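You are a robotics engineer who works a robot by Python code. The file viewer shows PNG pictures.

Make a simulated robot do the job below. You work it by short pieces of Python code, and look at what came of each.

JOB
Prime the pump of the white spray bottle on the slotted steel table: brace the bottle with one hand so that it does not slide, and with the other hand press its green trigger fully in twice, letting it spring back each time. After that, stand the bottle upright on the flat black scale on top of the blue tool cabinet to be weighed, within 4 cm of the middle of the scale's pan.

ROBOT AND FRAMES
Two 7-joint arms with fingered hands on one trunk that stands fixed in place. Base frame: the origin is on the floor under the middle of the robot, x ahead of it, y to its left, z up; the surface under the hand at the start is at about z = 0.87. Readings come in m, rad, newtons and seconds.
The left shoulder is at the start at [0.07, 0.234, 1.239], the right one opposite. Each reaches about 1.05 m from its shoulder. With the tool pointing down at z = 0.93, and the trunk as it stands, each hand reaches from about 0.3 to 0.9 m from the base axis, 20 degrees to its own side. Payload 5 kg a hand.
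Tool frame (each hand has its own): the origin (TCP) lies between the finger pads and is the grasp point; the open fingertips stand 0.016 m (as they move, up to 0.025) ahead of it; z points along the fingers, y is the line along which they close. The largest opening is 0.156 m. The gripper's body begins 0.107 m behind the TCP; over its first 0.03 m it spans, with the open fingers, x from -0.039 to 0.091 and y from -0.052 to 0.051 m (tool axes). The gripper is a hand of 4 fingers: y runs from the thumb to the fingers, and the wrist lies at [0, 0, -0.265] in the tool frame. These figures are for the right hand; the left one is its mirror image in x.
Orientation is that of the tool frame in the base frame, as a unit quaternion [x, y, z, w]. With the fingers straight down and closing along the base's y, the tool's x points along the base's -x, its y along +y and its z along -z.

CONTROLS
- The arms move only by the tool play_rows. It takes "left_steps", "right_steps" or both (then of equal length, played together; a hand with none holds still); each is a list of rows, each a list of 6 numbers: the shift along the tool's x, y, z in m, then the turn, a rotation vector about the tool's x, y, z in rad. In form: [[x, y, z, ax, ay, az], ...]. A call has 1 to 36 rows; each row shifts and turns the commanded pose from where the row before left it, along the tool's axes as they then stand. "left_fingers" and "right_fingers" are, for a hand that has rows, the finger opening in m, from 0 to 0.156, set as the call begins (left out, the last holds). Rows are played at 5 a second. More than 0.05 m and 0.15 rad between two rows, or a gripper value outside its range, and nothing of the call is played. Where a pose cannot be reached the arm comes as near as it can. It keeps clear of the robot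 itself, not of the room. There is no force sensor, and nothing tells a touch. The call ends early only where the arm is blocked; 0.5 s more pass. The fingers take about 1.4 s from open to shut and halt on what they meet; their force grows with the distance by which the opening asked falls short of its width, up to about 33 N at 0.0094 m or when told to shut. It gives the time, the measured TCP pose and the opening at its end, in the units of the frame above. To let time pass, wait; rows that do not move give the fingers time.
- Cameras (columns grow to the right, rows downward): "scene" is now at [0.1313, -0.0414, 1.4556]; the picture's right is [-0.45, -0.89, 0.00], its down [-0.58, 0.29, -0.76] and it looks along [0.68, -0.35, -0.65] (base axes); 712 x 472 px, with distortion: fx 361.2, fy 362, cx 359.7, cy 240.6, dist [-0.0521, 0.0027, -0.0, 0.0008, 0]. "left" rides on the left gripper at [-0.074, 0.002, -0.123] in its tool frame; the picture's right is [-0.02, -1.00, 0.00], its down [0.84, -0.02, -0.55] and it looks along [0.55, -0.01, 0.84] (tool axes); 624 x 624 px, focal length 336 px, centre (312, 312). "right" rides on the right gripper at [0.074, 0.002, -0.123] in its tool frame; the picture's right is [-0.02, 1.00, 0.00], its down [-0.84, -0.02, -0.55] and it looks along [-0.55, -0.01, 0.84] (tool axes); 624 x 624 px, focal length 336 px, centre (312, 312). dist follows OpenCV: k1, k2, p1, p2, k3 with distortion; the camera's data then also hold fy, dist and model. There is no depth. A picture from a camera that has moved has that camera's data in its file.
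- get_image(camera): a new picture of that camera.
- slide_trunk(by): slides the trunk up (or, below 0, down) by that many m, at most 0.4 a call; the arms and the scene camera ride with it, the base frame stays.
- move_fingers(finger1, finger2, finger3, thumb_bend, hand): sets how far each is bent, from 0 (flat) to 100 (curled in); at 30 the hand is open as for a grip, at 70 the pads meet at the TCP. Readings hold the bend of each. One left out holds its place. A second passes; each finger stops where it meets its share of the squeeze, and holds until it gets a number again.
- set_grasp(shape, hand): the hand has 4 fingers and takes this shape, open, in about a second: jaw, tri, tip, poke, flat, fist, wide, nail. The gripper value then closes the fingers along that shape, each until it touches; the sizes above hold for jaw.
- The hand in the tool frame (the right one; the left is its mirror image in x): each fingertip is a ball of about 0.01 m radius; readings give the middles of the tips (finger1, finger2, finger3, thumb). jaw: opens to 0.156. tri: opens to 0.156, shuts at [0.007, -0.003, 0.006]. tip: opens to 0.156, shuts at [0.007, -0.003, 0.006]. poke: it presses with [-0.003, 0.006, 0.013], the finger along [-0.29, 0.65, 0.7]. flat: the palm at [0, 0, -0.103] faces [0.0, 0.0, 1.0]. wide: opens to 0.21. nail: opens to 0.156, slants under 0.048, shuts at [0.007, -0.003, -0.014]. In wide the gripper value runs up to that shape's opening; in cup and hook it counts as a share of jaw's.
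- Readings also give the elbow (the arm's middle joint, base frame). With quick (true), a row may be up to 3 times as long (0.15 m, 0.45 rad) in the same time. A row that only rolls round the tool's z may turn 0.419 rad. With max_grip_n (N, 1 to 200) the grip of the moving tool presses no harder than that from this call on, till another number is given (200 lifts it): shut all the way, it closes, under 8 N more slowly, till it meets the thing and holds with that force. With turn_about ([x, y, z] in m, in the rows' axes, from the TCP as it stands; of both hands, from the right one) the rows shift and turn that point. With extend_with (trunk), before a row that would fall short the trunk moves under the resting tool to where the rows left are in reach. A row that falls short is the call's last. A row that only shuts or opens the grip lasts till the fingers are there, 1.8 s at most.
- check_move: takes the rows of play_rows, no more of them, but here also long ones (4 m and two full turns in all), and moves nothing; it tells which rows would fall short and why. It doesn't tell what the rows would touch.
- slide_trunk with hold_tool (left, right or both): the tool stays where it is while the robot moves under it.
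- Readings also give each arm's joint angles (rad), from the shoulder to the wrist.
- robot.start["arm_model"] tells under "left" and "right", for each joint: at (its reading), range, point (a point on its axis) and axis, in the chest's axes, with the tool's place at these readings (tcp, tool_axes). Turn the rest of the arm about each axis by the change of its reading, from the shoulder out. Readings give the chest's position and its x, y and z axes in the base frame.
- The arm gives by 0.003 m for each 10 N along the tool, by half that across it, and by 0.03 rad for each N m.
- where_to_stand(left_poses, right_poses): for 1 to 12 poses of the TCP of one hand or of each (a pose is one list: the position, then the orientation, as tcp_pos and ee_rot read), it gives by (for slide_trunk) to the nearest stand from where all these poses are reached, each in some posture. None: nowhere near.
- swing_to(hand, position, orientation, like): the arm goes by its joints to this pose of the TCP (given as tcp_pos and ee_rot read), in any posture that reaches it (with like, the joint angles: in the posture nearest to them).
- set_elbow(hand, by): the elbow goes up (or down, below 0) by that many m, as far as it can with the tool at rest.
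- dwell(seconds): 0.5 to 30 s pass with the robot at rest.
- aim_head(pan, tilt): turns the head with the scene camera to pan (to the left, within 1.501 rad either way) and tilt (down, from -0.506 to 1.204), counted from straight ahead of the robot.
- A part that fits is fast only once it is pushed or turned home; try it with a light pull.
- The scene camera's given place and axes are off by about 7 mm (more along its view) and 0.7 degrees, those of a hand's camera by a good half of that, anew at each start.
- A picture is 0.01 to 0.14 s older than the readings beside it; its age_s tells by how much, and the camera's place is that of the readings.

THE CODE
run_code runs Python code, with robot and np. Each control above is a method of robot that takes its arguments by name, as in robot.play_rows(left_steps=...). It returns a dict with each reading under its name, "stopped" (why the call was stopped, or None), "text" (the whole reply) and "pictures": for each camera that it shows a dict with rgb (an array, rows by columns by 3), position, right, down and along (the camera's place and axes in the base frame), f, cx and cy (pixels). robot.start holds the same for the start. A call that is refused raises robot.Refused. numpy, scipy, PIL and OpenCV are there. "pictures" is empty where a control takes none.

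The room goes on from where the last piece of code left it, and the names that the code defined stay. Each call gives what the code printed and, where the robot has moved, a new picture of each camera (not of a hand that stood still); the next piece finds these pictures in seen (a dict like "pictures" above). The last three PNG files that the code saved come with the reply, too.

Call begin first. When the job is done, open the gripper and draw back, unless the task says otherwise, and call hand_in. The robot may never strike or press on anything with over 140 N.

Request:
begin()

```text
The code runs in /workdir/runs/start0.
time_s: 0.0
left_tcp_pos: [0.7026, 0.1518, 1.1559]
left_ee_rot: [-0.001, 1.0, 0.0, 0.001]
left_finger_gap: 0.156
left_shape: jaw
left_bend: [30.0, 30.0, 30.0, 30.0]
left_fingertips: [[-0.0217, 0.0882, 0.0058], [0.0219, 0.087, 0.0062], [0.0223, -0.0879, 0.0064], [-0.0223, -0.0879, 0.006]]
left_joint angles: [1.73, 0.565, -1.386, 1.114, -1.567, 1.871, -1.007]
left_elbow: [0.3779, 0.3947, 1.2917]
right_tcp_pos: [0.4711, -0.2536, 1.2035]
right_ee_rot: [0.001, 1.0, 0.001, -0.001]
right_finger_gap: 0.1558
right_shape: jaw
right_bend: [30.0, 30.0, 30.0, 30.0]
right_fingertips: [[0.0217, 0.0875, 0.0061], [-0.0222, 0.0874, 0.0067], [-0.0221, -0.0874, 0.0059], [0.0222, -0.0869, 0.0065]]
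right_joint angles: [-0.058, 2.302, 0.312, 1.939, -0.815, 1.491, 2.053]
right_elbow: [0.1155, -0.4886, 1.4786]
trunk travel left (down, up): [-0.625, 0.315]
chest position: [0.0002, 0.0003, 1.239]
chest axes: [[1.0, 0.0002, -0.0002], [-0.0002, 1.0, 0.0001], [0.0002, -0.0001, 1.0]]
head pan, tilt: [-0.471, 0.707]
at 0 s; pictures: scene, right, left
```

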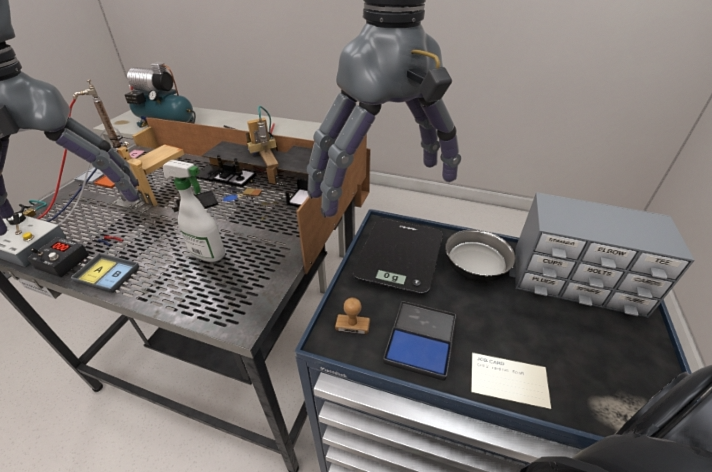

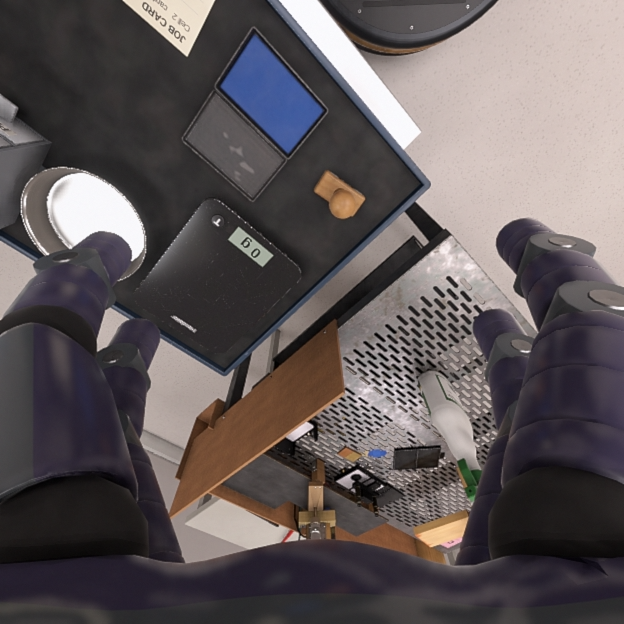

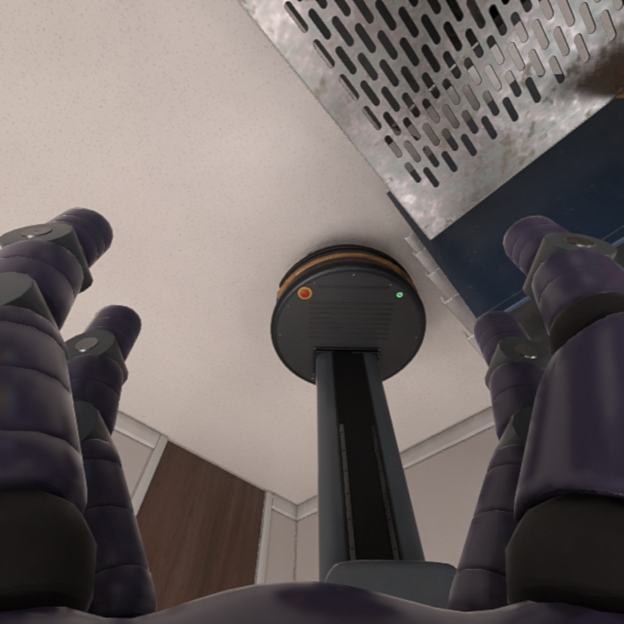

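```python
import numpy as np, cv2
from PIL import Image
st=robot.start
print(st.keys())
print(st['arm_model'])
for k,p in st['pictures'].items():
    print(k,{a:(b if a!='rgb' else b.shape) for a,b in p.items()})
def crop(p,box,s=4,name='c.png'):
    im=Image.fromarray(p['rgb']).crop(box)
    im=im.resize((im.width*s,im.height*s),Image.BICUBIC); im.save(name)
crop(st['pictures']['scene'],(100,110,300,290),5,'a.png')
crop(st['pictures']['right'],(380,340,540,540),5,'b.png')
```

```text
dict_keys(['stopped', 'text', 'time_s', 'left_tcp_pos', 'left_ee_rot', 'left_finger_gap', 'left_shape', 'left_bend', 'left_fingertips', 'left_joint angles', 'left_elbow', 'right_tcp_pos', 'right_ee_rot', 'right_finger_gap', 'right_shape', 'right_bend', 'right_fingertips', 'right_joint angles', 'right_elbow', 'trunk travel left (down, up)', 'chest position', 'chest axes', 'head pan, tilt', 'pictures', 'arm_model'])
{'left': {'at': [1.72927, 0.56584, -1.38632, 1.11422, -1.56731, 1.87169, -1.00793], 'range': [[-1.15192, 2.96706], [-0.40143, 2.56563], [-2.56563, 2.56563], [0.03491, 2.51327], [-2.86234, 2.86234], [-2.00713, 2.00713], [-3.00197, 3.00197]], 'point': [[0.0698, 0.1571, 0.0001], [0.0698, 0.2337, 0.0001], [0.1577, 0.2902, 0.0141], [0.3788, 0.3948, 0.0556], [0.5056, 0.3539, 0.0958], [0.7018, 0.1503, 0.1809], [0.7018, 0.1503, 0.1259]], 'axis': [[0.0, -1.0, 0.0001], [-0.158, 0.0001, 0.9874], [-0.8335, -0.5361, -0.1334], [0.2525, -0.1549, -0.9551], [-0.8085, 0.5085, -0.2962], [0.5325, 0.8465, -0.0003], [0.0003, 0.0001, 1.0]], 'slides': [False, False, False, False, False, False, False], 'tcp': [0.7018, 0.1503, -0.0837], 'tool_axes': [[-1.0, -0.0014, 0.0003], [-0.0014, 1.0, -0.0001], [-0.0003, -0.0001, -1.0]]}, 'right': {'at': [-0.05829, 2.30174, 0.31311, 1.93993, -0.81472, 1.49138, 2.05251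], 'range': [[-1.15192, 2.96706], [-0.40143, 2.56563], [-2.56563, 2.56563], [0.03491, 2.51327], [-2.86234, 2.86234], [-2.00713, 2.00713], [-3.00197, 3.00197]], 'point': [[0.0698, -0.1569, 0.0001], [0.0698, -0.2335, 0.0001], [0.0739, -0.312, 0.0704], [0.1151, -0.4884, 0.24], [0.2472, -0.4465, 0.2519], [0.47, -0.254, 0.2292], [0.4701, -0.254, 0.1742]], 'axis': [[0.0, -1.0, 0.0001], [-0.9983, 0.0, 0.0582], [0.0388, -0.7445, 0.6665], [-0.2662, 0.6352, 0.725], [0.8843, 0.4603, -0.0786], [-0.4618, 0.887, -0.0004], [0.0009, 0.0, -1.0]], 'slides': [False, False, False, False, False, False, False], 'tcp': [0.4703, -0.254, -0.0354], 'tool_axes': [[-1.0, 0.0016, -0.0009], [0.0016, 1.0, 0.0], [0.0009, 0.0, -1.0]]}}
scene {'position': array([ 0.1313, -0.0414,  1.4556]), 'right': array([-0.4541, -0.8909,  0.    ]), 'down': array([-0.5783,  0.2947, -0.7608]), 'along': array([ 0.6778, -0.3455, -0.649 ]), 'f': 361.2, 'cx': 359.7, 'cy': 240.6, 'fy': 362.0, 'dist': array([-0.0521,  0.0027, -0.    ,  0.0008,  0.    ]), 'model': 'radial', 'age_s': 0.09, 'rgb': (472, 712, 3)}
right {'position': array([ 0.397 , -0.2516,  1.327 ]), 'right': array([2.400e-02, 9.997e-01, 1.000e-04]), 'down': array([ 0.8377, -0.0202,  0.5458]), 'along': array([ 0.5457, -0.013 , -0.8379]), 'f': 335.5, 'cx': 312.0, 'cy': 312.0, 'age_s': 0.079, 'rgb': (624, 624, 3)}
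left {'position': array([0.7751, 0.1527, 1.277 ]), 'right': array([ 2.640e-02, -9.997e-01, -7.000e-04]), 'down': array([-0.8383, -0.0226,  0.5448]), 'along': array([-0.5446, -0.0138, -0.8386]), 'f': 335.5, 'cx': 312.0, 'cy': 312.0, 'age_s': 0.086, 'rgb': (624, 624, 3)}
at 0 s; pictures: a.png, b.png
```

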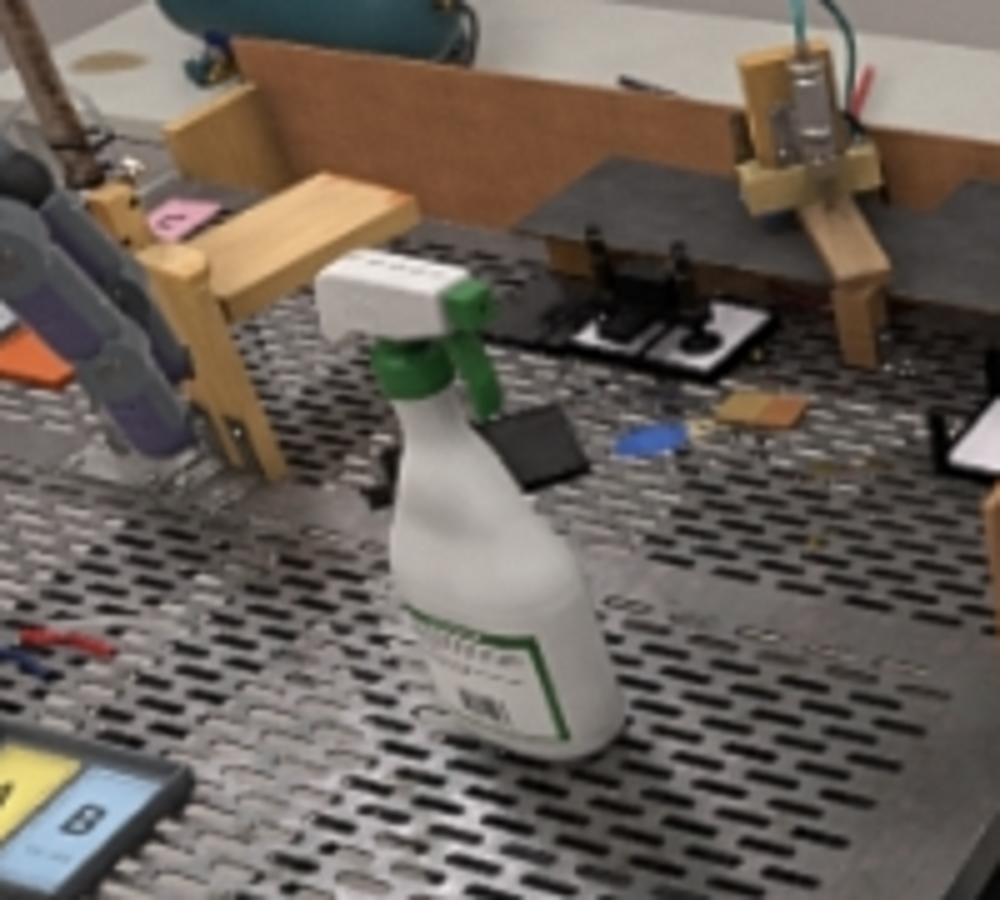

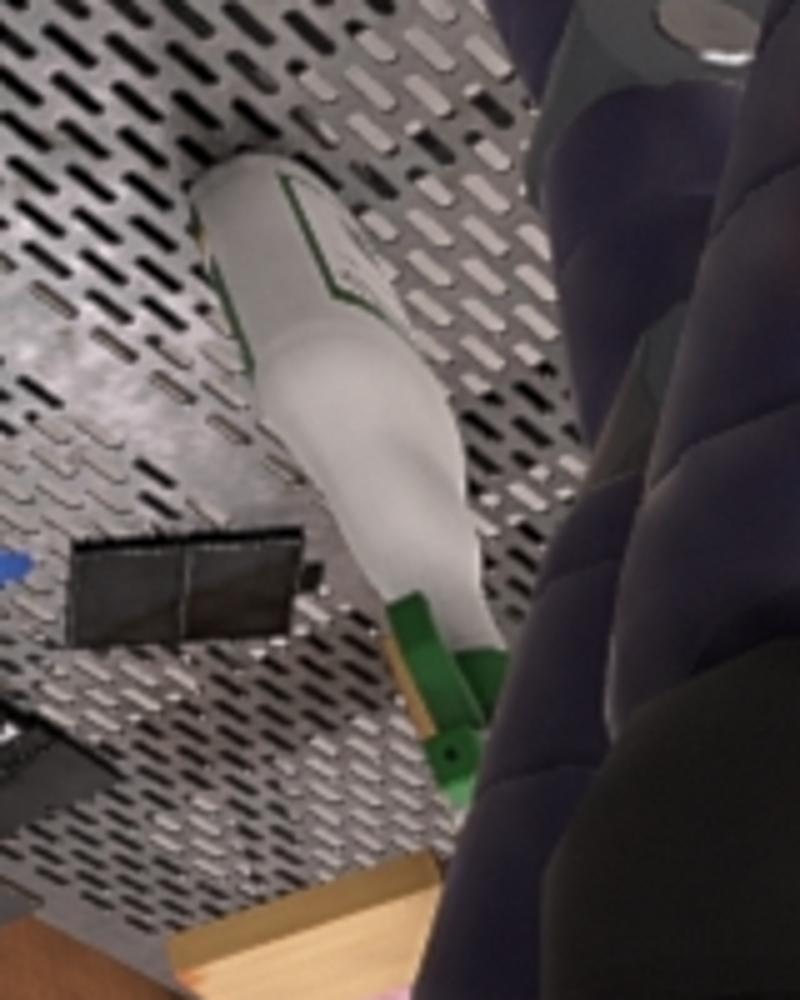

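```python
from scipy.spatial.transform import Rotation as Rot
np.set_printoptions(precision=4,suppress=True,linewidth=150)
def Kd(p):
    K=np.array([[p['f'],0,p['cx']],[0,p.get('fy',p['f']),p['cy']],[0,0,1.]])
    d=np.array(p['dist'],float) if 'dist' in p else np.zeros(5)
    return K,d
def Rc(p): return np.array([p['right'],p['down'],p['along']],float)
def ray(p,uv):
    K,d=Kd(p)
    n=cv2.undistortPoints(np.array([[uv]],float),K,d)[0,0]
    v=Rc(p).T@np.array([n[0],n[1],1]); return np.array(p['position'],float),v/np.linalg.norm(v)
def proj(p,X):
    K,d=Kd(p); X=np.atleast_2d(X)
    Xc=(X-np.array(p['position']))@Rc(p).T
    uv,_=cv2.projectPoints(Xc.reshape(-1,1,3).astype(float),np.zeros(3),np.zeros(3),K,d)
    return uv[:,0]
def onz(p,uv,z):
    o,v=ray(p,uv); return o+v*(z-o[2])/v[2]
def tri(*obs):
    A=np.zeros((3,3));b=np.zeros(3);rs=[ray(p,uv) for p,uv in obs]
    for o,v in rs:
        M=np.eye(3)-np.outer(v,v);A+=M;b+=M@o
    X=np.linalg.solve(A,b)
    return X,[round(float(np.linalg.norm(np.cross(X-o,v))),4) for o,v in rs]
S0=st['pictures']['scene'];R0=st['pictures']['right'];L0=st['pictures']['left']
print('nozzle',tri((S0,(100+488/5,110+305/5)),(R0,(380+450/5,340+755/5))))
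print('trig tip',tri((S0,(100+490/5,110+415/5)),(R0,(380+408/5,340+598/5))))
print('label corner',tri((S0,(100+535/5,110+640/5)),(R0,(380+335/5,340+297/5))))
print('label corner low',tri((S0,(100+567/5,110+738/5)),(R0,(380+283/5,340+177/5))))
print('table corner',tri((S0,(252,352)),(R0,(449,235))))
print('cab corner',tri((S0,(297,352)),(R0,(430,184))))
print('disp',tri((S0,(391,277)),(R0,(251,247))))
r=robot.aim_head(pan=0.1,tilt=0.7)
print(r['text'])
```

```text
nozzle (array([ 0.8737, -0.0401,  1.0752]), [0.0068, 0.0068])
trig tip (array([ 0.8878, -0.0272,  1.0172]), [0.0062, 0.0062])
label corner (array([ 0.8742, -0.0147,  0.9041]), [0.0049, 0.0049])
label corner low (array([ 0.8752, -0.0136,  0.8404]), [0.0047, 0.0047])
table corner (array([ 0.5968, -0.032 ,  0.8028]), [0.0025, 0.0025])
cab corner (array([ 0.4965, -0.1057,  0.8928]), [0.0028, 0.0028])
disp (array([ 0.5626, -0.3343,  0.9157]), [0.0006, 0.0006])
time_s: 1.4
left_tcp_pos: [0.7027, 0.1516, 1.1559]
left_ee_rot: [-0.001, 1.0, 0.0, 0.001]
left_finger_gap: 0.156
left_shape: jaw
left_bend: [30.0, 30.0, 30.0, 30.0]
left_fingertips: [[-0.0217, 0.0882, 0.0058], [0.0219, 0.087, 0.0062], [0.0223, -0.0879, 0.0064], [-0.0223, -0.0879, 0.006]]
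left_joint angles: [1.73, 0.565, -1.386, 1.114, -1.567, 1.871, -1.007]
left_elbow: [0.3779, 0.3947, 1.2917]
right_tcp_pos: [0.4711, -0.2537, 1.2035]
right_ee_rot: [0.001, 1.0, 0.001, -0.001]
right_finger_gap: 0.1558
right_shape: jaw
right_bend: [30.0, 30.0, 30.0, 30.0]
right_fingertips: [[0.0217, 0.0875, 0.0061], [-0.0222, 0.0874, 0.0067], [-0.0221, -0.0874, 0.0059], [0.0222, -0.0869, 0.0065]]
right_joint angles: [-0.058, 2.302, 0.312, 1.939, -0.815, 1.491, 2.053]
right_elbow: [0.1155, -0.4886, 1.4786]
trunk travel left (down, up): [-0.625, 0.315]
chest position: [0.0002, 0.0003, 1.239]
chest axes: [[1.0, 0.0, -0.0002], [0.0, 1.0, 0.0001], [0.0002, -0.0001, 1.0]]
head pan, tilt: [0.099, 0.7]
at 1 s; pictures: scene
```

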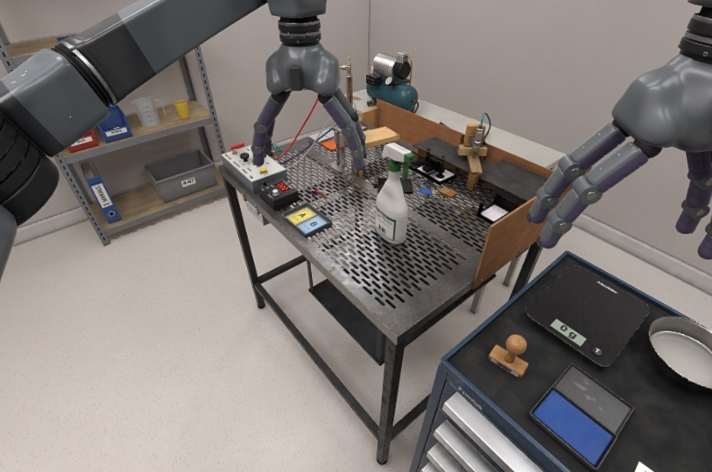

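```python
S1=seen['scene']
last=r
def pose(h,rd=None):
    rd=rd or last
    return np.array(rd[h+'_tcp_pos'],float),Rot.from_quat(rd[h+'_ee_rot'])
def frame(z,xhint):
    z=np.array(z,float);z/=np.linalg.norm(z);x=np.array(xhint,float);x-=z*(x@z);x/=np.linalg.norm(x)
    return Rot.from_matrix(np.array([x,np.cross(z,x),z]).T)
def dirv(az,el):
    a,e=np.radians([az,el]);return np.array([np.cos(a)*np.cos(e),np.sin(a)*np.cos(e),np.sin(e)])
def side(h,az,down,roll=0):
    R=frame(dirv(az,-down),(dirv(az,90-down) if h=='right' else -dirv(az,90-down)))
    return R*Rot.from_rotvec([0,0,np.radians(roll)])
def rows_between(p0,R0_,p1,R1,step=0.03,astep=0.1,n=None):
    rv=(R0_.inv()*R1).as_rotvec()
    n=n or max(1,int(np.ceil(np.linalg.norm(p1-p0)/step)),int(np.ceil(np.linalg.norm(rv)/astep)))
    rows=[]
    for i in range(n):
        Ri=R0_*Rot.from_rotvec(rv*i/n)
        rows.append(list(map(float,np.r_[Ri.inv().apply((p1-p0)/n),rv/n])))
    return rows
def show(rd,hs=('left','right')):
    print('t',rd['time_s'],'stopped',rd['stopped'])
    for h in hs:
        p,R=pose(h,rd);M=R.as_matrix()
        print(h,p,'x',M[:,0].round(3),'z',M[:,2].round(3),'gap',rd[h+'_finger_gap'],'bend',rd[h+'_bend'],'\n   q',rd[h+'_joint angles'],'elbow',rd[h+'_elbow'])
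def check(h,p1,R1):
    p0,R0_=pose(h)
    rows=rows_between(p0,R0_,np.array(p1,float),R1,0.04,0.13)
    return robot.check_move(**{h+'_steps':rows})['text']
def go(h,p1,R1=None,step=0.03,astep=0.1,fingers=None,**kw):
    global last
    p0,R0_=pose(h); R1=R0_ if R1 is None else R1
    rows=rows_between(p0,R0_,np.array(p1,float),R1,step,astep)
    for i in range(0,len(rows),36):
        a={h+'_steps':rows[i:i+36]}
        if fingers is not None:a[h+'_fingers']=fingers
        last=robot.play_rows(**a,**kw)
        if last['stopped']:break
    show(last,(h,));return last
print(check('left',[0.70,0.15,1.10],side('left',-38,20)))
print(check('right',[0.68,-0.17,1.2],side('right',40,45)))
for az in(-50,-38,-20,0):
  for dn in(0,20,40):
    print(az,dn,robot.where_to_stand(left_poses=[[0.90,0.01,0.92]+list(side('left',az,dn).as_quat())])['text'])
```

```text
every row is in reach
left fingertips at the last pose, as now bent (base frame): [[0.764, 0.21, 1.118], [0.752, 0.219, 1.077], [0.643, 0.08, 1.077], [0.655, 0.071, 1.118]]
right hand would fall short: row 15, 16, 17, 18, 19, 20 (row 15: joint 2, 7 at its end (1 is at the shoulder); short by 0.007 m and 0.07 rad; another posture of the arm reaches the last pose; with extend_with the robot looks for a place from which the rows are in reach)
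right fingertips at the last pose, as now bent (base frame): [[0.75, -0.224, 1.212], [0.727, -0.244, 1.181], [0.615, -0.111, 1.18], [0.638, -0.091, 1.211]]
-50 0 by: -0.3
-50 20 by: -0.2
-50 40 by: -0.1
-38 0 by: -0.2
-38 20 by: -0.2
-38 40 by: -0.1
-20 0 by: -0.1
-20 20 by: -0.1
-20 40 by: -0.1
0 0 by: -0.2
0 20 by: -0.1
0 40 by: -0.1
at 1 s; pictures: scene
```

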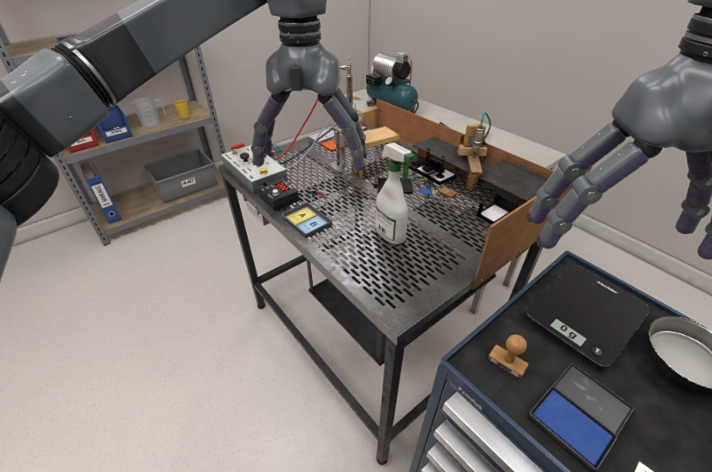

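```python
go('left',[0.70,0.15,1.12],side('left',-38,15))
```

```text
t 4.8 stopped None
left [0.6998 0.1489 1.1183] x [-0.205  0.158 -0.966] z [ 0.76  -0.596 -0.259] gap 0.156 bend [30.0, 30.0, 30.0, 30.0] 
   q [1.119, 1.367, -1.255, 1.974, -1.367, 0.192, -1.916] elbow [0.1624, 0.5694, 1.2011]
at 5 s; pictures: scene, left
```

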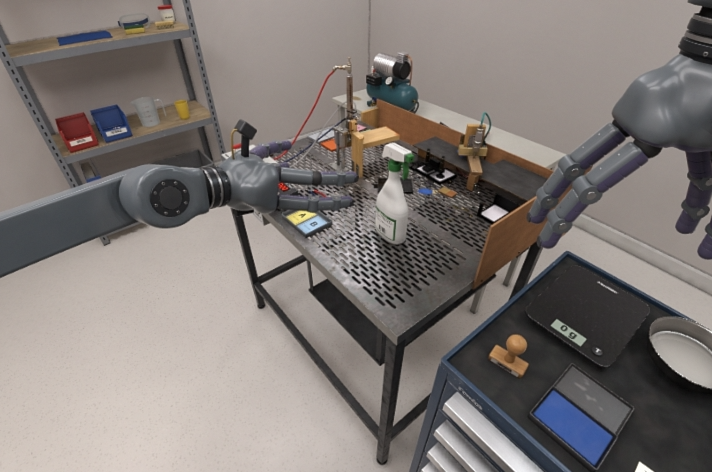

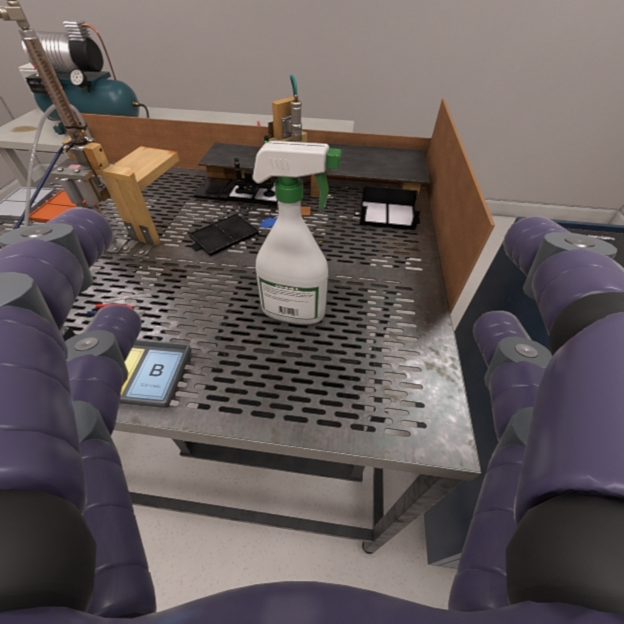

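```python
L1=seen['left'];S2=seen['scene']
def crop(p,box,s=4,name='c.png',grid=10,pts=None):
    a=p['rgb'][box[1]:box[3],box[0]:box[2]]
    a=np.ascontiguousarray(cv2.resize(a,None,fx=s,fy=s,interpolation=cv2.INTER_CUBIC))
    if grid:
        for u in range((box[0]//grid+1)*grid,box[2],grid):
            x=int((u-box[0]+.5)*s);cv2.line(a,(x,0),(x,8),(255,255,0),1)
            if u%(2*grid)==0:cv2.putText(a,str(u),(x-14,22),0,0.45,(255,255,0),1)
        for v in range((box[1]//grid+1)*grid,box[3],grid):
            y=int((v-box[1]+.5)*s);cv2.line(a,(0,y),(8,y),(255,255,0),1)
            if v%(2*grid)==0:cv2.putText(a,str(v),(10,y+4),0,0.45,(255,255,0),1)
    if pts is not None:
        for u,v in proj(p,np.array(pts,float)):
            cv2.circle(a,(int((u-box[0]+.5)*s),int((v-box[1]+.5)*s)),2,(255,0,0),-1)
    Image.fromarray(a).save(name)
    return lambda x,y:(box[0]+x/s-.5,box[1]+y/s-.5)
cL1=crop(L1,(220,130,380,330),5,'a.png')
cS2=crop(S2,(350,130,440,260),8,'b.png')
AM=st['arm_model']
def fk(h,q,chest=(0,0,1.239),full=False):
    m=AM[h];R=np.eye(3);t=np.zeros(3);pts=[];axs=[]
    for i in range(7):
        p=np.array(m['point'][i]);a=np.array(m['axis'][i]);a=a/np.linalg.norm(a)
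        pts.append(R@p+t+chest);axs.append(R@a)
        Ri=Rot.from_rotvec(a*(q[i]-m['at'][i])).as_matrix()
        t=t+R@(p-Ri@p);R=R@Ri
    P=R@np.array(m['tcp'])+t+chest;M=R@np.array(m['tool_axes']).T
    return (P,M,np.array(pts),np.array(axs)) if full else (P,M)
print(fk('left',last['left_joint angles'],np.array(last['chest position'])),last['chest position'])
from scipy.optimize import least_squares
def ik(h,p,R,cz=1.239,q0=None,n=12,seed=0):
    rg=np.array(AM[h]['range']);mid=rg.mean(1);half=(rg[:,1]-rg[:,0])/2
    rs=np.random.RandomState(seed);out=[];ch=np.array([0,0,cz])
    def f(q):
        P,M=fk(h,q,ch)
        return np.r_[(P-p)*100,(R.inv()*Rot.from_matrix(M)).as_rotvec()*30,0.1*((q-mid)/half)**3]
    for k in range(n):
        qq=np.clip(q0,rg[:,0]+.01,rg[:,1]-.01) if (k==0 and q0 is not None) else mid+half*rs.uniform(-.8,.8,7)
        s=least_squares(f,qq,bounds=(rg[:,0],rg[:,1]),max_nfev=60)
        if np.linalg.norm(s.fun[:6])<0.1 and not any(np.abs(s.x-o[0]).max()<.3 for o in out):
            out.append((s.x,np.minimum(s.x-rg[:,0],rg[:,1]-s.x).min(),fk(h,s.x,ch,True)[2][3]))
    return out
```

```text
(array([0.6988, 0.1506, 1.1185]), array([[-0.206 ,  0.6154,  0.7608],
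       [ 0.1587,  0.7882, -0.5946],
       [-0.9656, -0.0018, -0.26  ]])) [0.0002, 0.0005, 1.239]
at 5 s; pictures: a.png, b.png
```

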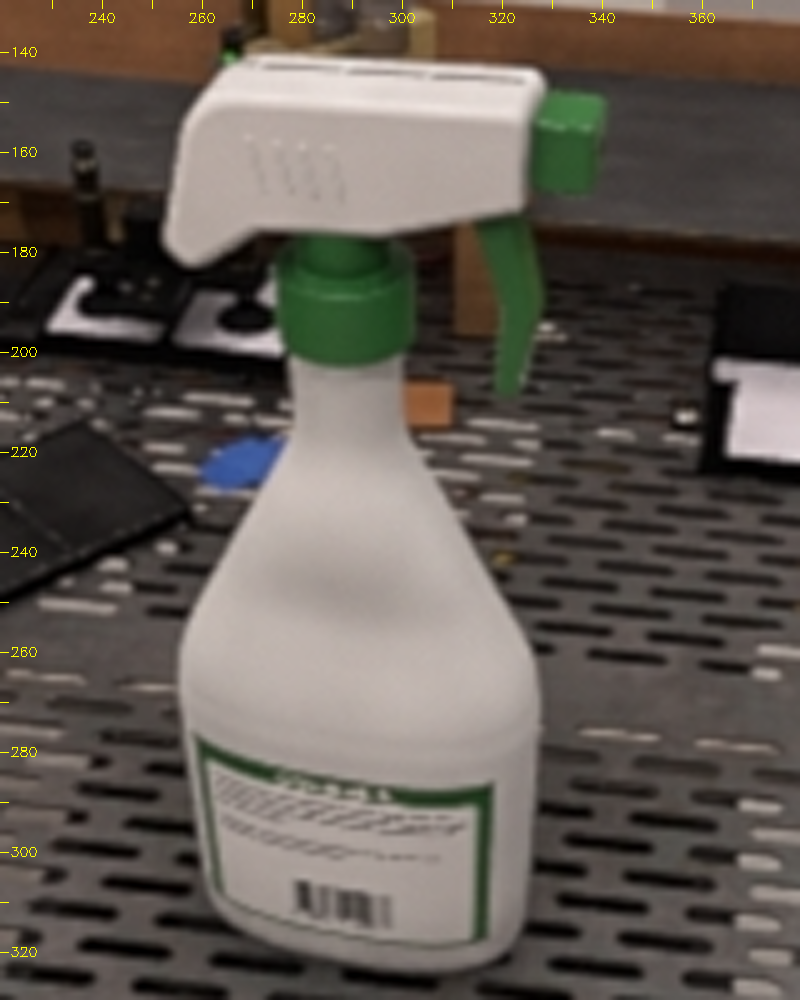

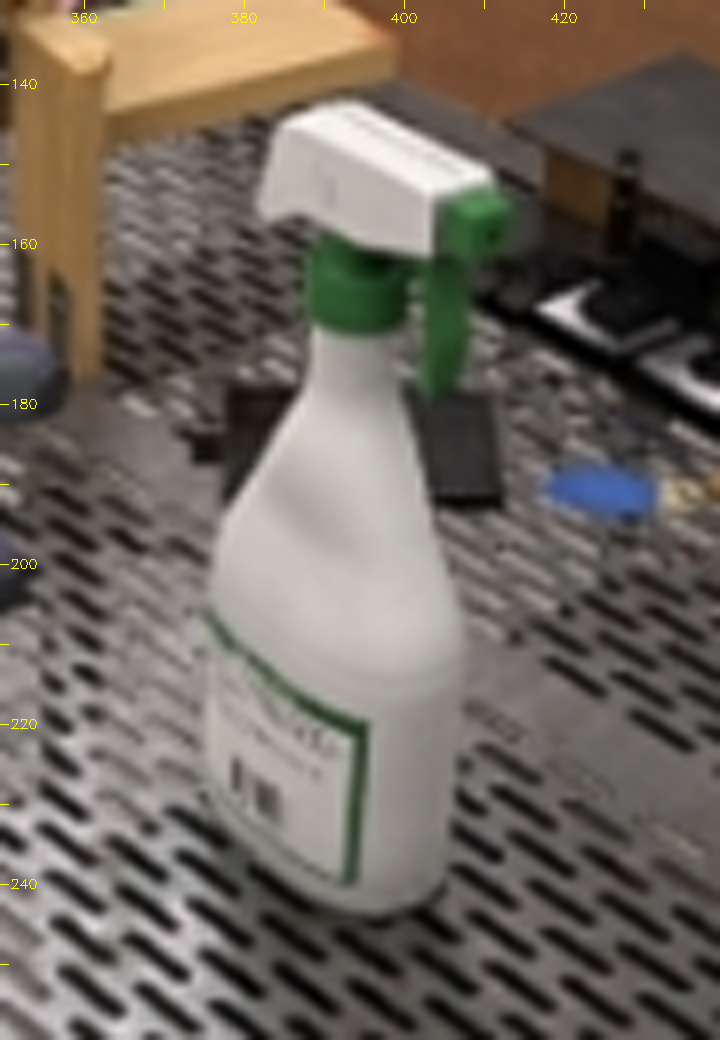

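```python
r0=lambda x,y:(380+x/5-.5,340+y/5-.5)
print('trig tip',tri((L1,cL1(509,392)),(S2,cS2(440,393)),(R0,r0(408,598))), tri((L1,cL1(509,392)),(R0,r0(408,598))))
print('nozzle hole',tri((L1,cL1(603,150)),(S2,cS2(493,236)),(R0,r0(450,755))),tri((L1,cL1(603,150)),(R0,r0(450,755))))
print('label tr',tri((L1,cL1(492,786)),(S2,cS2(368,722)),(R0,r0(335,297))),tri((L1,cL1(492,786)),(R0,r0(335,297))))
print('label br',tri((L1,cL1(487,941)),(S2,cS2(357,885)),(R0,r0(283,177))),tri((L1,cL1(487,941)),(R0,r0(283,177))))
print('table corner',tri((L1,(480,473)),(S2,(391,341)),(R0,(449,235))),tri((L1,(480,473)),(R0,(449,235))))
print('board top near',tri((L1,(493,225)),(R0,(344,392))))
print('board bot near',tri((L1,(450,313)),(R0,(336,320)),(S2,(473,287))))
for cz in(1.239,1.1):
  for nm,p,R in [('view',[0.70,-0.17,1.16],side('right',40,25)),('front',[0.87,-0.04,1.04],side('right',45,10)),('front0',[0.87,-0.04,1.04],side('right',20,10))]:
    for q,m,e in ik('right',np.array(p),R,cz,last['right_joint angles']): print(cz,nm,q,round(m,2),e)
```

```text
trig tip (array([ 0.9005, -0.0218,  1.0062]), [0.0037, 0.0083, 0.0047]) (array([ 0.8995, -0.0219,  1.0019]), [0.0004, 0.0004])
nozzle hole (array([ 0.888 , -0.0334,  1.065 ]), [0.003, 0.0084, 0.0054]) (array([ 0.8867, -0.0343,  1.061 ]), [0.0012, 0.0012])
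label tr (array([ 0.8846, -0.0092,  0.8941]), [0.0034, 0.0085, 0.0056]) (array([ 0.8846, -0.0104,  0.888 ]), [0.0005, 0.0005])
label br (array([ 0.883 , -0.0092,  0.8293]), [0.0039, 0.0069, 0.004]) (array([ 0.8832, -0.0101,  0.8236]), [0.0006, 0.0006])
table corner (array([ 0.594 , -0.0236,  0.7995]), [0.0053, 0.0115, 0.0088]) (array([ 0.5933, -0.0309,  0.7981]), [0.0033, 0.0033])
board top near (array([ 0.7726, -0.2128,  0.9724]), [0.0007, 0.0007])
board bot near (array([ 0.7697, -0.2121,  0.7958]), [0.0039, 0.0063, 0.0042])
1.239 view [-0.4731  1.9275  0.4095  2.2403  1.2941 -0.1961  2.0801] 0.27 [ 0.1581 -0.5582  1.3455]
1.239 view [ 0.8016  1.2541 -0.6654  1.9076 -1.4874  0.6776 -1.8297] 0.61 [ 0.1803 -0.5611  1.1681]
1.239 view [ 0.9235  1.3368 -0.8498  2.2395  1.2779 -0.6083  1.8285] 0.27 [ 0.167  -0.5696  1.1928]
1.239 view [ 0.3923  0.5549 -0.0814  2.2201  0.985  -1.2826  1.5005] 0.29 [ 0.2148 -0.4164  0.9743]
1.239 view [ 0.4261  0.1737  0.0341  2.1997  0.7828 -1.5499  1.307 ] 0.31 [ 0.2427 -0.2953  0.9377]
1.239 view [-0.6281  1.8926  0.5079  1.9594 -0.7845  0.2551 -2.2187] 0.52 [ 0.1672 -0.5618  1.3244]
1.239 view [ 0.5472  1.0602 -0.311   1.9076 -1.6541  0.8623 -1.8297] 0.61 [ 0.1904 -0.5352  1.1012]
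1.239 front [ 0.6806  0.4459 -0.5522  1.247  -1.4601  0.5491 -2.5971] 0.4 [ 0.2957 -0.3695  1.0045]
1.239 front [ 0.9926  0.7325 -1.1435  1.5928  1.2623 -0.1989  1.4597] 0.92 [ 0.3128 -0.4463  1.0968]
1.239 front [ 0.7521  0.5826 -0.7668  1.5909  1.2277 -0.4233  1.2472] 0.92 [ 0.2961 -0.4078  1.0318]
1.239 front [ 0.538   0.1535 -0.2508  1.5729  1.0002 -0.8198  0.9463] 0.55 [ 0.2757 -0.2792  0.9561]
1.239 front0 [ 0.501   0.2496 -0.3166  1.554  -2.7064  0.5589 -1.6098] 0.16 [ 0.262  -0.3104  0.9532]
1.239 front0 [ 0.6374  0.4568 -0.8374  1.6035 -0.1384 -0.5285  2.4715] 0.53 [ 0.2816 -0.3666  0.9901]
1.239 front0 [ 1.5676  0.6883 -2.0403  1.552  -0.4453 -0.5678 -2.5211] 0.48 [ 0.3598 -0.4341  1.2233]
1.239 front0 [ 0.4576  0.1667 -0.5165  1.6273 -0.0033 -0.581   1.9348] 0.57 [ 0.2497 -0.2758  0.9384]
1.1 view [-0.0424  2.4953 -0.0063  2.1089  0.8453  0.3168  2.9752] 0.03 [ 0.1145 -0.4453  1.3789]
1.1 view [ 1.2141  1.1881 -0.7759  1.8097 -1.4417  0.9239 -1.7214] 0.7 [ 0.221  -0.5509  1.0688]
1.1 view [-0.2902  2.0054  0.5951  2.1386  1.9385 -0.434   1.7111] 0.37 [ 0.143  -0.5445  1.2501]
1.1 view [ 0.7948  0.7733 -0.2229  2.1386  1.205  -1.3212  1.7123] 0.37 [ 0.2754 -0.4738  0.9433]
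1.1 view [ 0.8047  0.0545  0.065   2.0941  0.7185 -1.8361  1.3889] 0.17 [ 0.3453 -0.2548  0.8805]
1.1 view [-0.3809  1.993   0.5201  1.8687 -0.7194  0.4684 -2.0687] 0.57 [ 0.1553 -0.5474  1.237 ]
1.1 view [ 0.9788  1.0362 -0.4477  1.8083 -1.598   1.0796 -1.7118] 0.7 [ 0.2451 -0.5286  1.0179]
1.1 front [-1.0427  2.4726  0.8492  1.67    1.9076  0.2087  1.6293] 0.09 [ 0.3321 -0.4321  1.228 ]
1.1 front [ 0.978   0.6117 -0.7582  1.328  -1.4701  0.5578 -2.2435] 0.76 [ 0.3325 -0.4168  0.9519]
1.1 front [ 1.2735  0.8013 -1.2492  1.6706  1.2465 -0.2995  1.701 ] 0.84 [ 0.328  -0.4642  1.0318]
1.1 front [ 0.866   0.5366 -0.6409  1.6619  1.117  -0.6619  1.4194] 0.85 [ 0.3246 -0.3962  0.918 ]
1.1 front [ 0.7092  0.1271 -0.2261  1.6402  0.8876 -0.9993  1.1548] 0.53 [ 0.3217 -0.2707  0.8557]
1.1 front0 [ 0.9946  0.6044 -0.755   1.6203 -2.63    0.7025 -1.052 ] 0.23 [ 0.336  -0.4147  0.9556]
1.1 front0 [ 0.9369  0.574  -0.9585  1.7303  0.1411 -0.7253  2.4706] 0.53 [ 0.3305 -0.4017  0.9319]
1.1 front0 [ 1.9455  0.6909 -2.2071  1.6871 -0.1067 -0.531  -2.6256] 0.36 [ 0.3447 -0.4371  1.1872]
1.1 front0 [ 0.6714  0.214  -0.5416  1.7278  0.1264 -0.838   1.9595] 0.62 [ 0.3077 -0.2916  0.8459]
at 5 s; pictures: none, as the robot has not moved
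```

```python
print(check('right',[0.50,-0.38,1.2035],pose('right')[1]))
go('right',[0.52,-0.38,1.2035])
```

```text
every row is in reach
right fingertips at the last pose, as now bent (base frame): [[0.477, -0.294, 1.198], [0.521, -0.294, 1.198], [0.521, -0.468, 1.198], [0.477, -0.468, 1.198]]
t 6.3 stopped None
right [ 0.5201 -0.38    1.2034] x [-1.     0.002  0.002] z [-0.002  0.002 -1.   ] gap 0.1558 bend [30.0, 30.0, 30.0, 30.0] 
   q [-0.072, 2.197, 0.19, 1.712, -0.935, 1.571, 1.798] elbow [0.117, -0.5165, 1.4494]
at 6 s; pictures: scene, right
```

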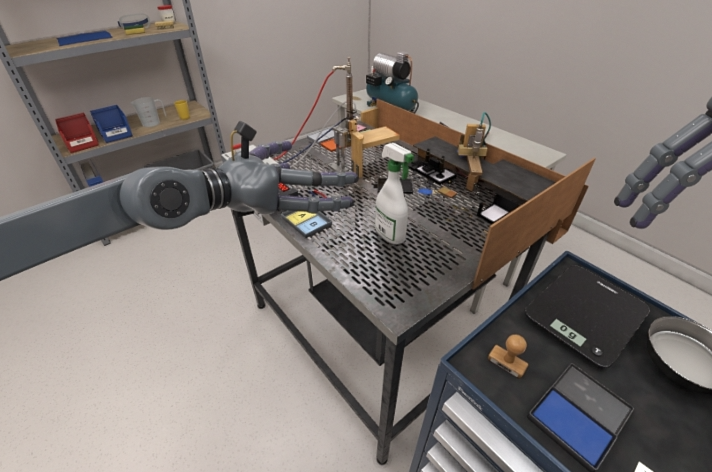

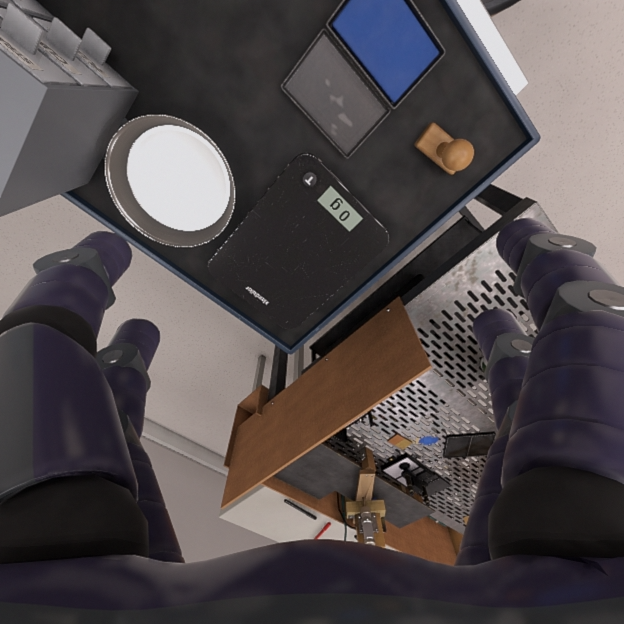

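```python
R1=seen['right'];S3=seen['scene']
def bright(p,g=0.55):
    q=dict(p);q['rgb']=(255*(p['rgb']/255.)**g).astype(np.uint8);return q
cR1=crop(bright(R1),(190,135,410,360),4,'a.png')
cR0=crop(bright(R0),(110,180,320,385),4,'b.png')
cS0=crop(bright(S0),(335,200,465,305),7,'c.png')
```

```text
at 6 s; pictures: a.png, b.png, c.png
```

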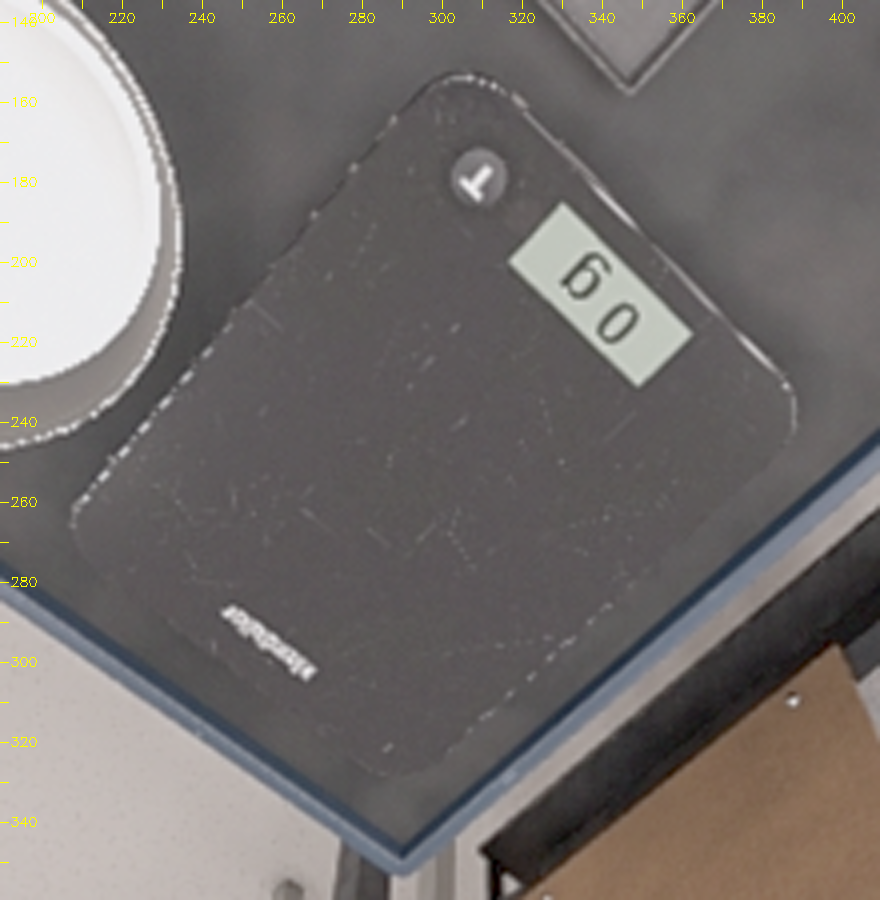

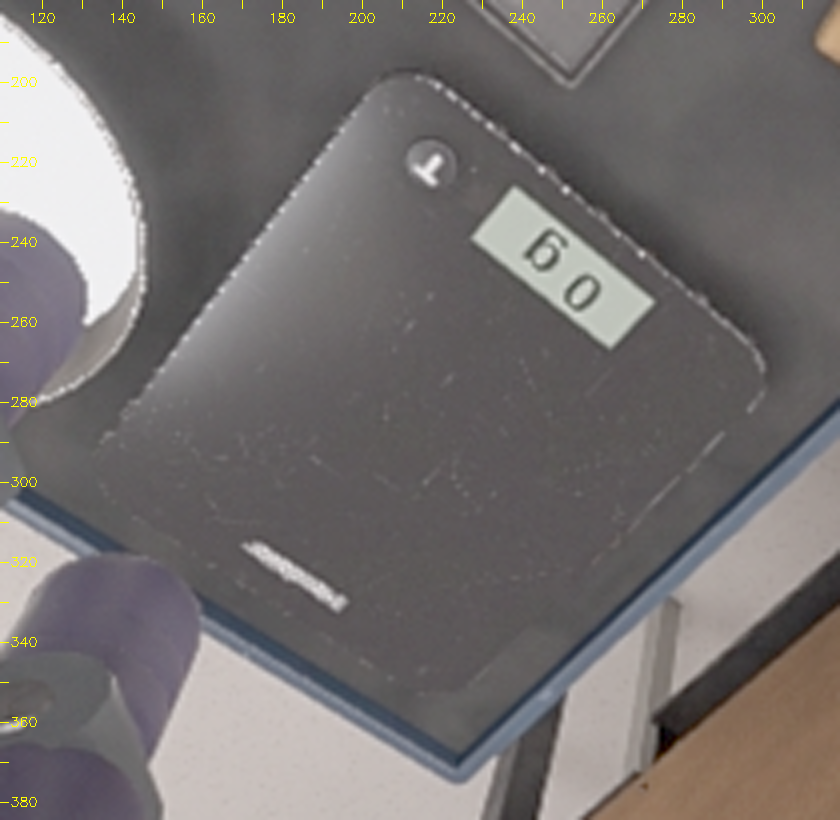

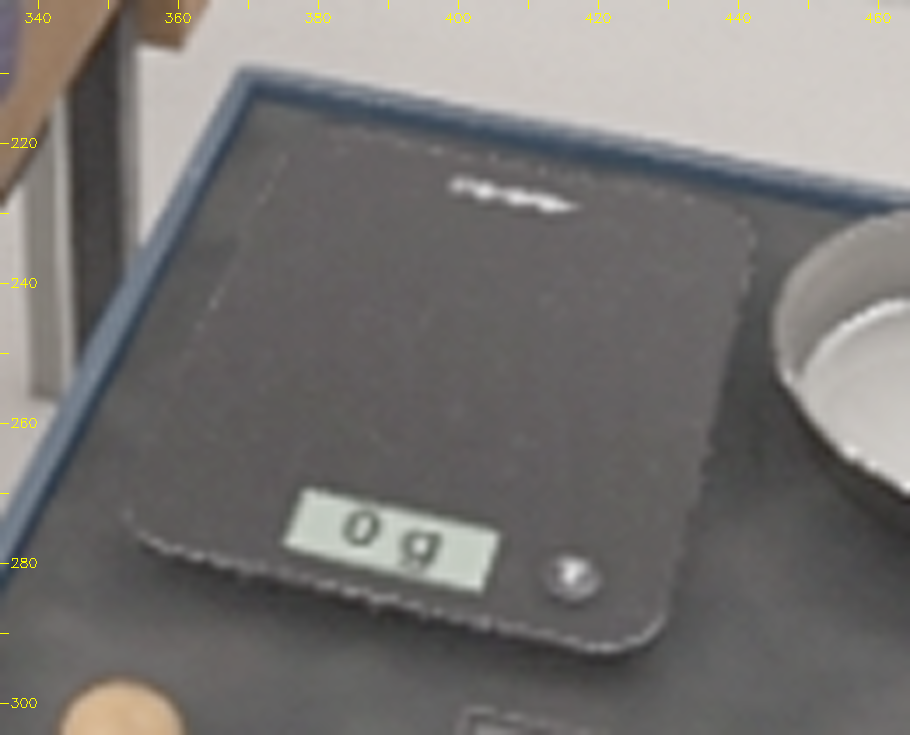

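```python
for a,b,c in [((562,202),(513,186),(483,593)),((508,261),(471,238),(500,533)),((639,387),(611,349),(303,488)),((693,334),(655,301),(283,544)),((268,642),(295,576),(512,195)),((479,177),(431,164),(572,577))]:
    print(tri((R1,cR1(*a)),(R0,cR0(*b))),tri((R1,cR1(*a)),(R0,cR0(*b)),(S0,cS0(*c))))
print('cab far corner',tri((R1,cR1(402,866)),(R0,cR0(458,774))))
print('stamp top',tri((R1,(458,155)),(R0,(343,204))))
print('drawer box top front left',tri((R1,(47,86)),(S0,(537,232))))
print('drawer box bot front left',tri((R1,(138,91)),(R0,(51,143))))
print('board far top',tri((R1,(221,512)),(R0,(171,514)),(L1,(442,100))))
print('board near top',tri((R1,(431,369)),(R0,(344,392)),(L1,(493,225))))
for z in (0.90,):
  P=np.array([onz(R1,cR1(*a),z) for a in[(520,100),(780,375),(390,122),(95,490),(610,605),(455,745),(160,610),(345,755)]]);print(P)
```

```text
(array([ 0.5448, -0.3563,  0.8809]), [0.0008, 0.0008]) (array([ 0.5408, -0.3541,  0.9016]), [0.0037, 0.0033, 0.0034])
(array([ 0.5629, -0.3737,  0.8805]), [0.0009, 0.0009]) (array([ 0.5575, -0.3705,  0.9035]), [0.004, 0.0037, 0.0036])
(array([ 0.6065, -0.3296,  0.88  ]), [0.0009, 0.0009]) (array([ 0.5999, -0.328 ,  0.9026]), [0.0048, 0.0037, 0.0054])
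(array([ 0.5889, -0.312 ,  0.8786]), [0.0007, 0.0007]) (array([ 0.5828, -0.3114,  0.9018]), [0.0047, 0.0038, 0.0052])
(array([ 0.703 , -0.4678,  0.8816]), [0.0011, 0.0011]) (array([ 0.6893, -0.4592,  0.9072]), [0.0043, 0.0039, 0.0042])
(array([ 0.5363, -0.3824,  0.8822]), [0.0007, 0.0007]) (array([ 0.5321, -0.3789,  0.9047]), [0.0037, 0.0037, 0.0031])
cab far corner (array([ 0.8253, -0.4248,  0.8685]), [0.0009, 0.0009])
stamp top (array([ 0.5077, -0.2175,  0.9217]), [0.0006, 0.0006])
drawer box top front left (array([ 0.4374, -0.5631,  1.0416]), [0.0002, 0.0002])
drawer box bot front left (array([ 0.4397, -0.5747,  0.8669]), [0.0008, 0.0008])
board far top (array([ 1.1356, -0.5714,  0.9748]), [0.0089, 0.0099, 0.0012])
board near top (array([ 0.7748, -0.2151,  0.9714]), [0.0031, 0.003, 0.0009])
[[ 0.5111 -0.37    0.9   ]
 [ 0.5957 -0.2864  0.9   ]
 [ 0.5161 -0.4083  0.9   ]
 [ 0.6299 -0.5164  0.9   ]
 [ 0.6792 -0.3397  0.9   ]
 [ 0.7388 -0.3978  0.9   ]
 [ 0.6769 -0.5017  0.9   ]
 [ 0.7423 -0.4405  0.9   ]]
at 6 s; pictures: none, as the robot has not moved
```

```python
pv=np.array([0.68,-0.22,1.20]);Rv=side('right',42,25)
print(check('right',pv,Rv))
q0=np.array(last['right_joint angles'])
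for q,m,e in ik('right',pv,Rv,1.239,[1.1,1.2,-1.0,2.2,1.3,-0.5,1.8],n=6):
    print(q,round(m,2),e)
qt=ik('right',pv,Rv,1.239,[1.1,1.2,-1.0,2.2,1.3,-0.5,1.8],n=1)[0][0]
for s in np.linspace(0,1,9):
    P,M,pts,ax=fk('right',q0+(qt-q0)*s,np.array([0,0,1.239]),True);print(round(s,2),P,M[:,2],'wrist',pts[5],'elb',pts[3])
```

```text
every row is in reach
right fingertips at the last pose, as now bent (base frame): [[0.748, -0.275, 1.219], [0.734, -0.288, 1.179], [0.618, -0.159, 1.178], [0.632, -0.146, 1.218]]
[ 0.4707  1.346  -0.2251  2.2294  1.5626 -0.7597  1.5737] 0.28 [ 0.1371 -0.5744  1.1774]
[ 0.5235  1.2722 -0.2819  1.8945 -1.3437  0.8209 -1.9889] 0.62 [ 0.1532 -0.5667  1.1578]
[-0.0564  2.3036 -0.1606  2.1951  0.8969  0.299   2.6418] 0.26 [ 0.1152 -0.4982  1.4681]
[-0.2108  1.7455  0.3615  2.2231  1.8585 -0.4491  1.5018] 0.29 [ 0.115  -0.5776  1.3036]
[ 0.4118  0.6404  0.0679  2.2181  1.1885 -1.3592  1.4537] 0.3 [ 0.2121 -0.4452  0.9952]
0.0 [ 0.5193 -0.3788  1.2018] [-0.0021  0.0039 -1.    ] wrist [ 0.5198 -0.3798  1.4664] elb [ 0.1171 -0.5146  1.4472]
0.12 [ 0.5555 -0.2824  1.235 ] [ 0.1942  0.4453 -0.8741] wrist [ 0.504  -0.4002  1.4662] elb [ 0.1031 -0.5363  1.4174]
0.25 [ 0.5917 -0.2242  1.3148] [ 0.3744  0.745  -0.5521] wrist [ 0.4926 -0.4213  1.4609] elb [ 0.0933 -0.5542  1.3847]
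0.38 [ 0.629  -0.2225  1.4027] [ 0.54    0.8238 -0.1724] wrist [ 0.4861 -0.4405  1.4483] elb [ 0.0883 -0.5681  1.3498]
0.5 [ 0.6686 -0.2657  1.4561] [0.695  0.7111 0.1068] wrist [ 0.4847 -0.4538  1.4279] elb [ 0.0882 -0.578   1.3137]
0.62 [ 0.7076 -0.318   1.4493] [0.8304 0.526  0.1839] wrist [ 0.4879 -0.4572  1.4007] elb [ 0.0933 -0.5836  1.2775]
0.75 [ 0.7348 -0.3385  1.3848] [0.9103 0.41   0.0572] wrist [ 0.4939 -0.447   1.3697] elb [ 0.1033 -0.5848  1.2421]
0.88 [ 0.7316 -0.3035  1.2895] [ 0.8759  0.4452 -0.1857] wrist [ 0.4998 -0.4213  1.3387] elb [ 0.1181 -0.5818  1.2084]
1.0 [ 0.68 -0.22  1.2 ] [ 0.6735  0.6064 -0.4226] wrist [ 0.5018 -0.3805  1.3119] elb [ 0.1371 -0.5744  1.1774]
at 6 s; pictures: scene
```

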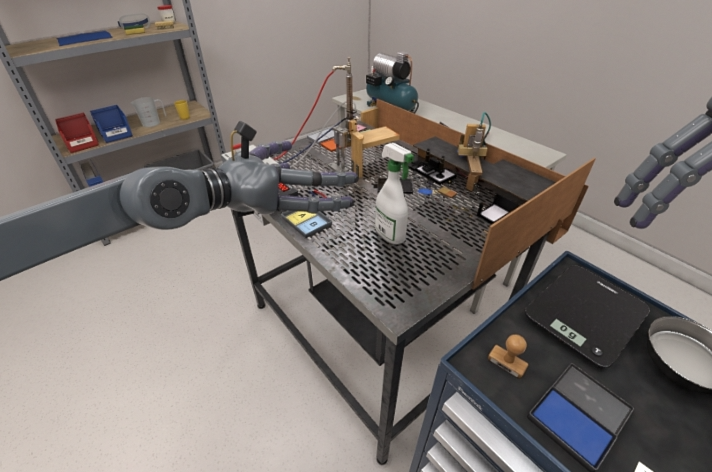

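```python
last=robot.swing_to(hand='right',position=list(map(float,pv)),orientation=list(map(float,Rv.as_quat())),like=[0.8,1.3,-0.7,2.2,1.35,-0.6,1.75]);show(last)
```

```text
t 11.4 stopped None
left [0.6999 0.1486 1.1184] x [-0.204  0.158 -0.966] z [ 0.761 -0.595 -0.258] gap 0.156 bend [30.0, 30.0, 30.0, 30.0] 
   q [1.089, 1.361, -1.239, 1.97, -1.363, 0.18, -1.932] elbow [0.1699, 0.5683, 1.2079]
right [ 0.6798 -0.2204  1.2014] x [0.313 0.282 0.907] z [ 0.674  0.607 -0.421] gap 0.1558 bend [30.0, 30.0, 30.0, 30.0] 
   q [0.792, 1.475, -0.597, 2.231, 1.649, -0.634, 1.56] elbow [0.1272, -0.5843, 1.2268]
at 11 s; pictures: scene, right
```

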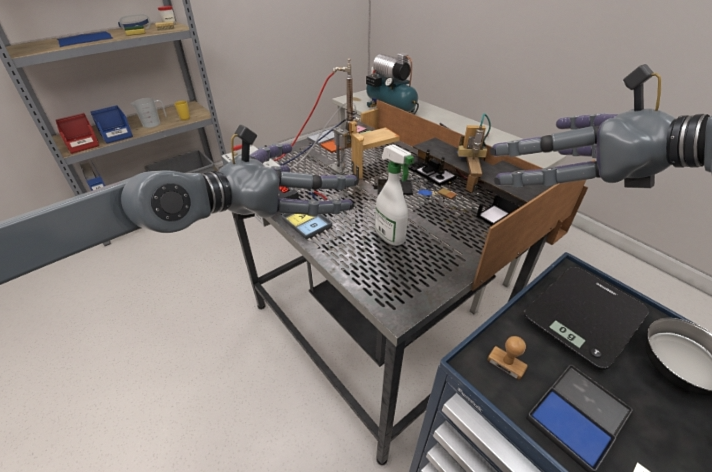

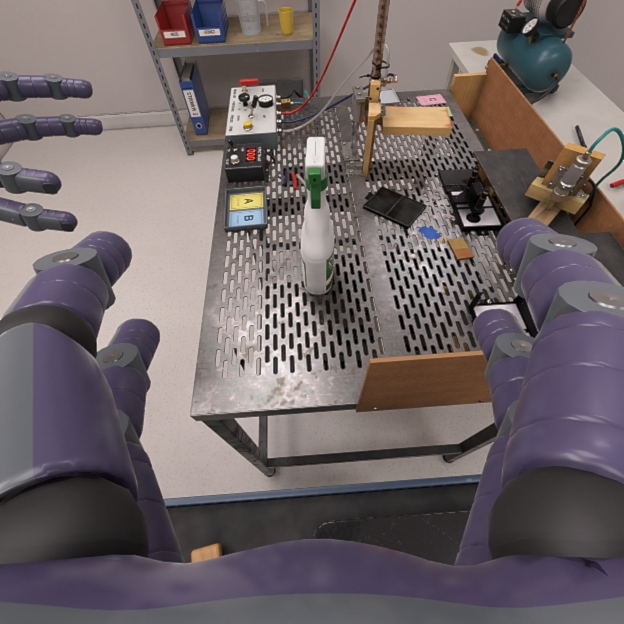

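```python
R2=seen['right'];S4=seen['scene']
cR2=crop(R2,(270,125,365,305),6,'a.png')
last=robot.set_grasp(shape='poke',hand='right');print(last['right_fingertips'],last['right_bend'],last['right_finger_gap'])
```

```text
[[0.022, 0.0117, -0.0369], [-0.0217, 0.0108, -0.037], [-0.0217, -0.0115, -0.0376], [0.0018, 0.0032, 0.0067]] [80.0, 80.0, 81.0, 30.0] 0.0
at 13 s; pictures: scene, right, a.png
```

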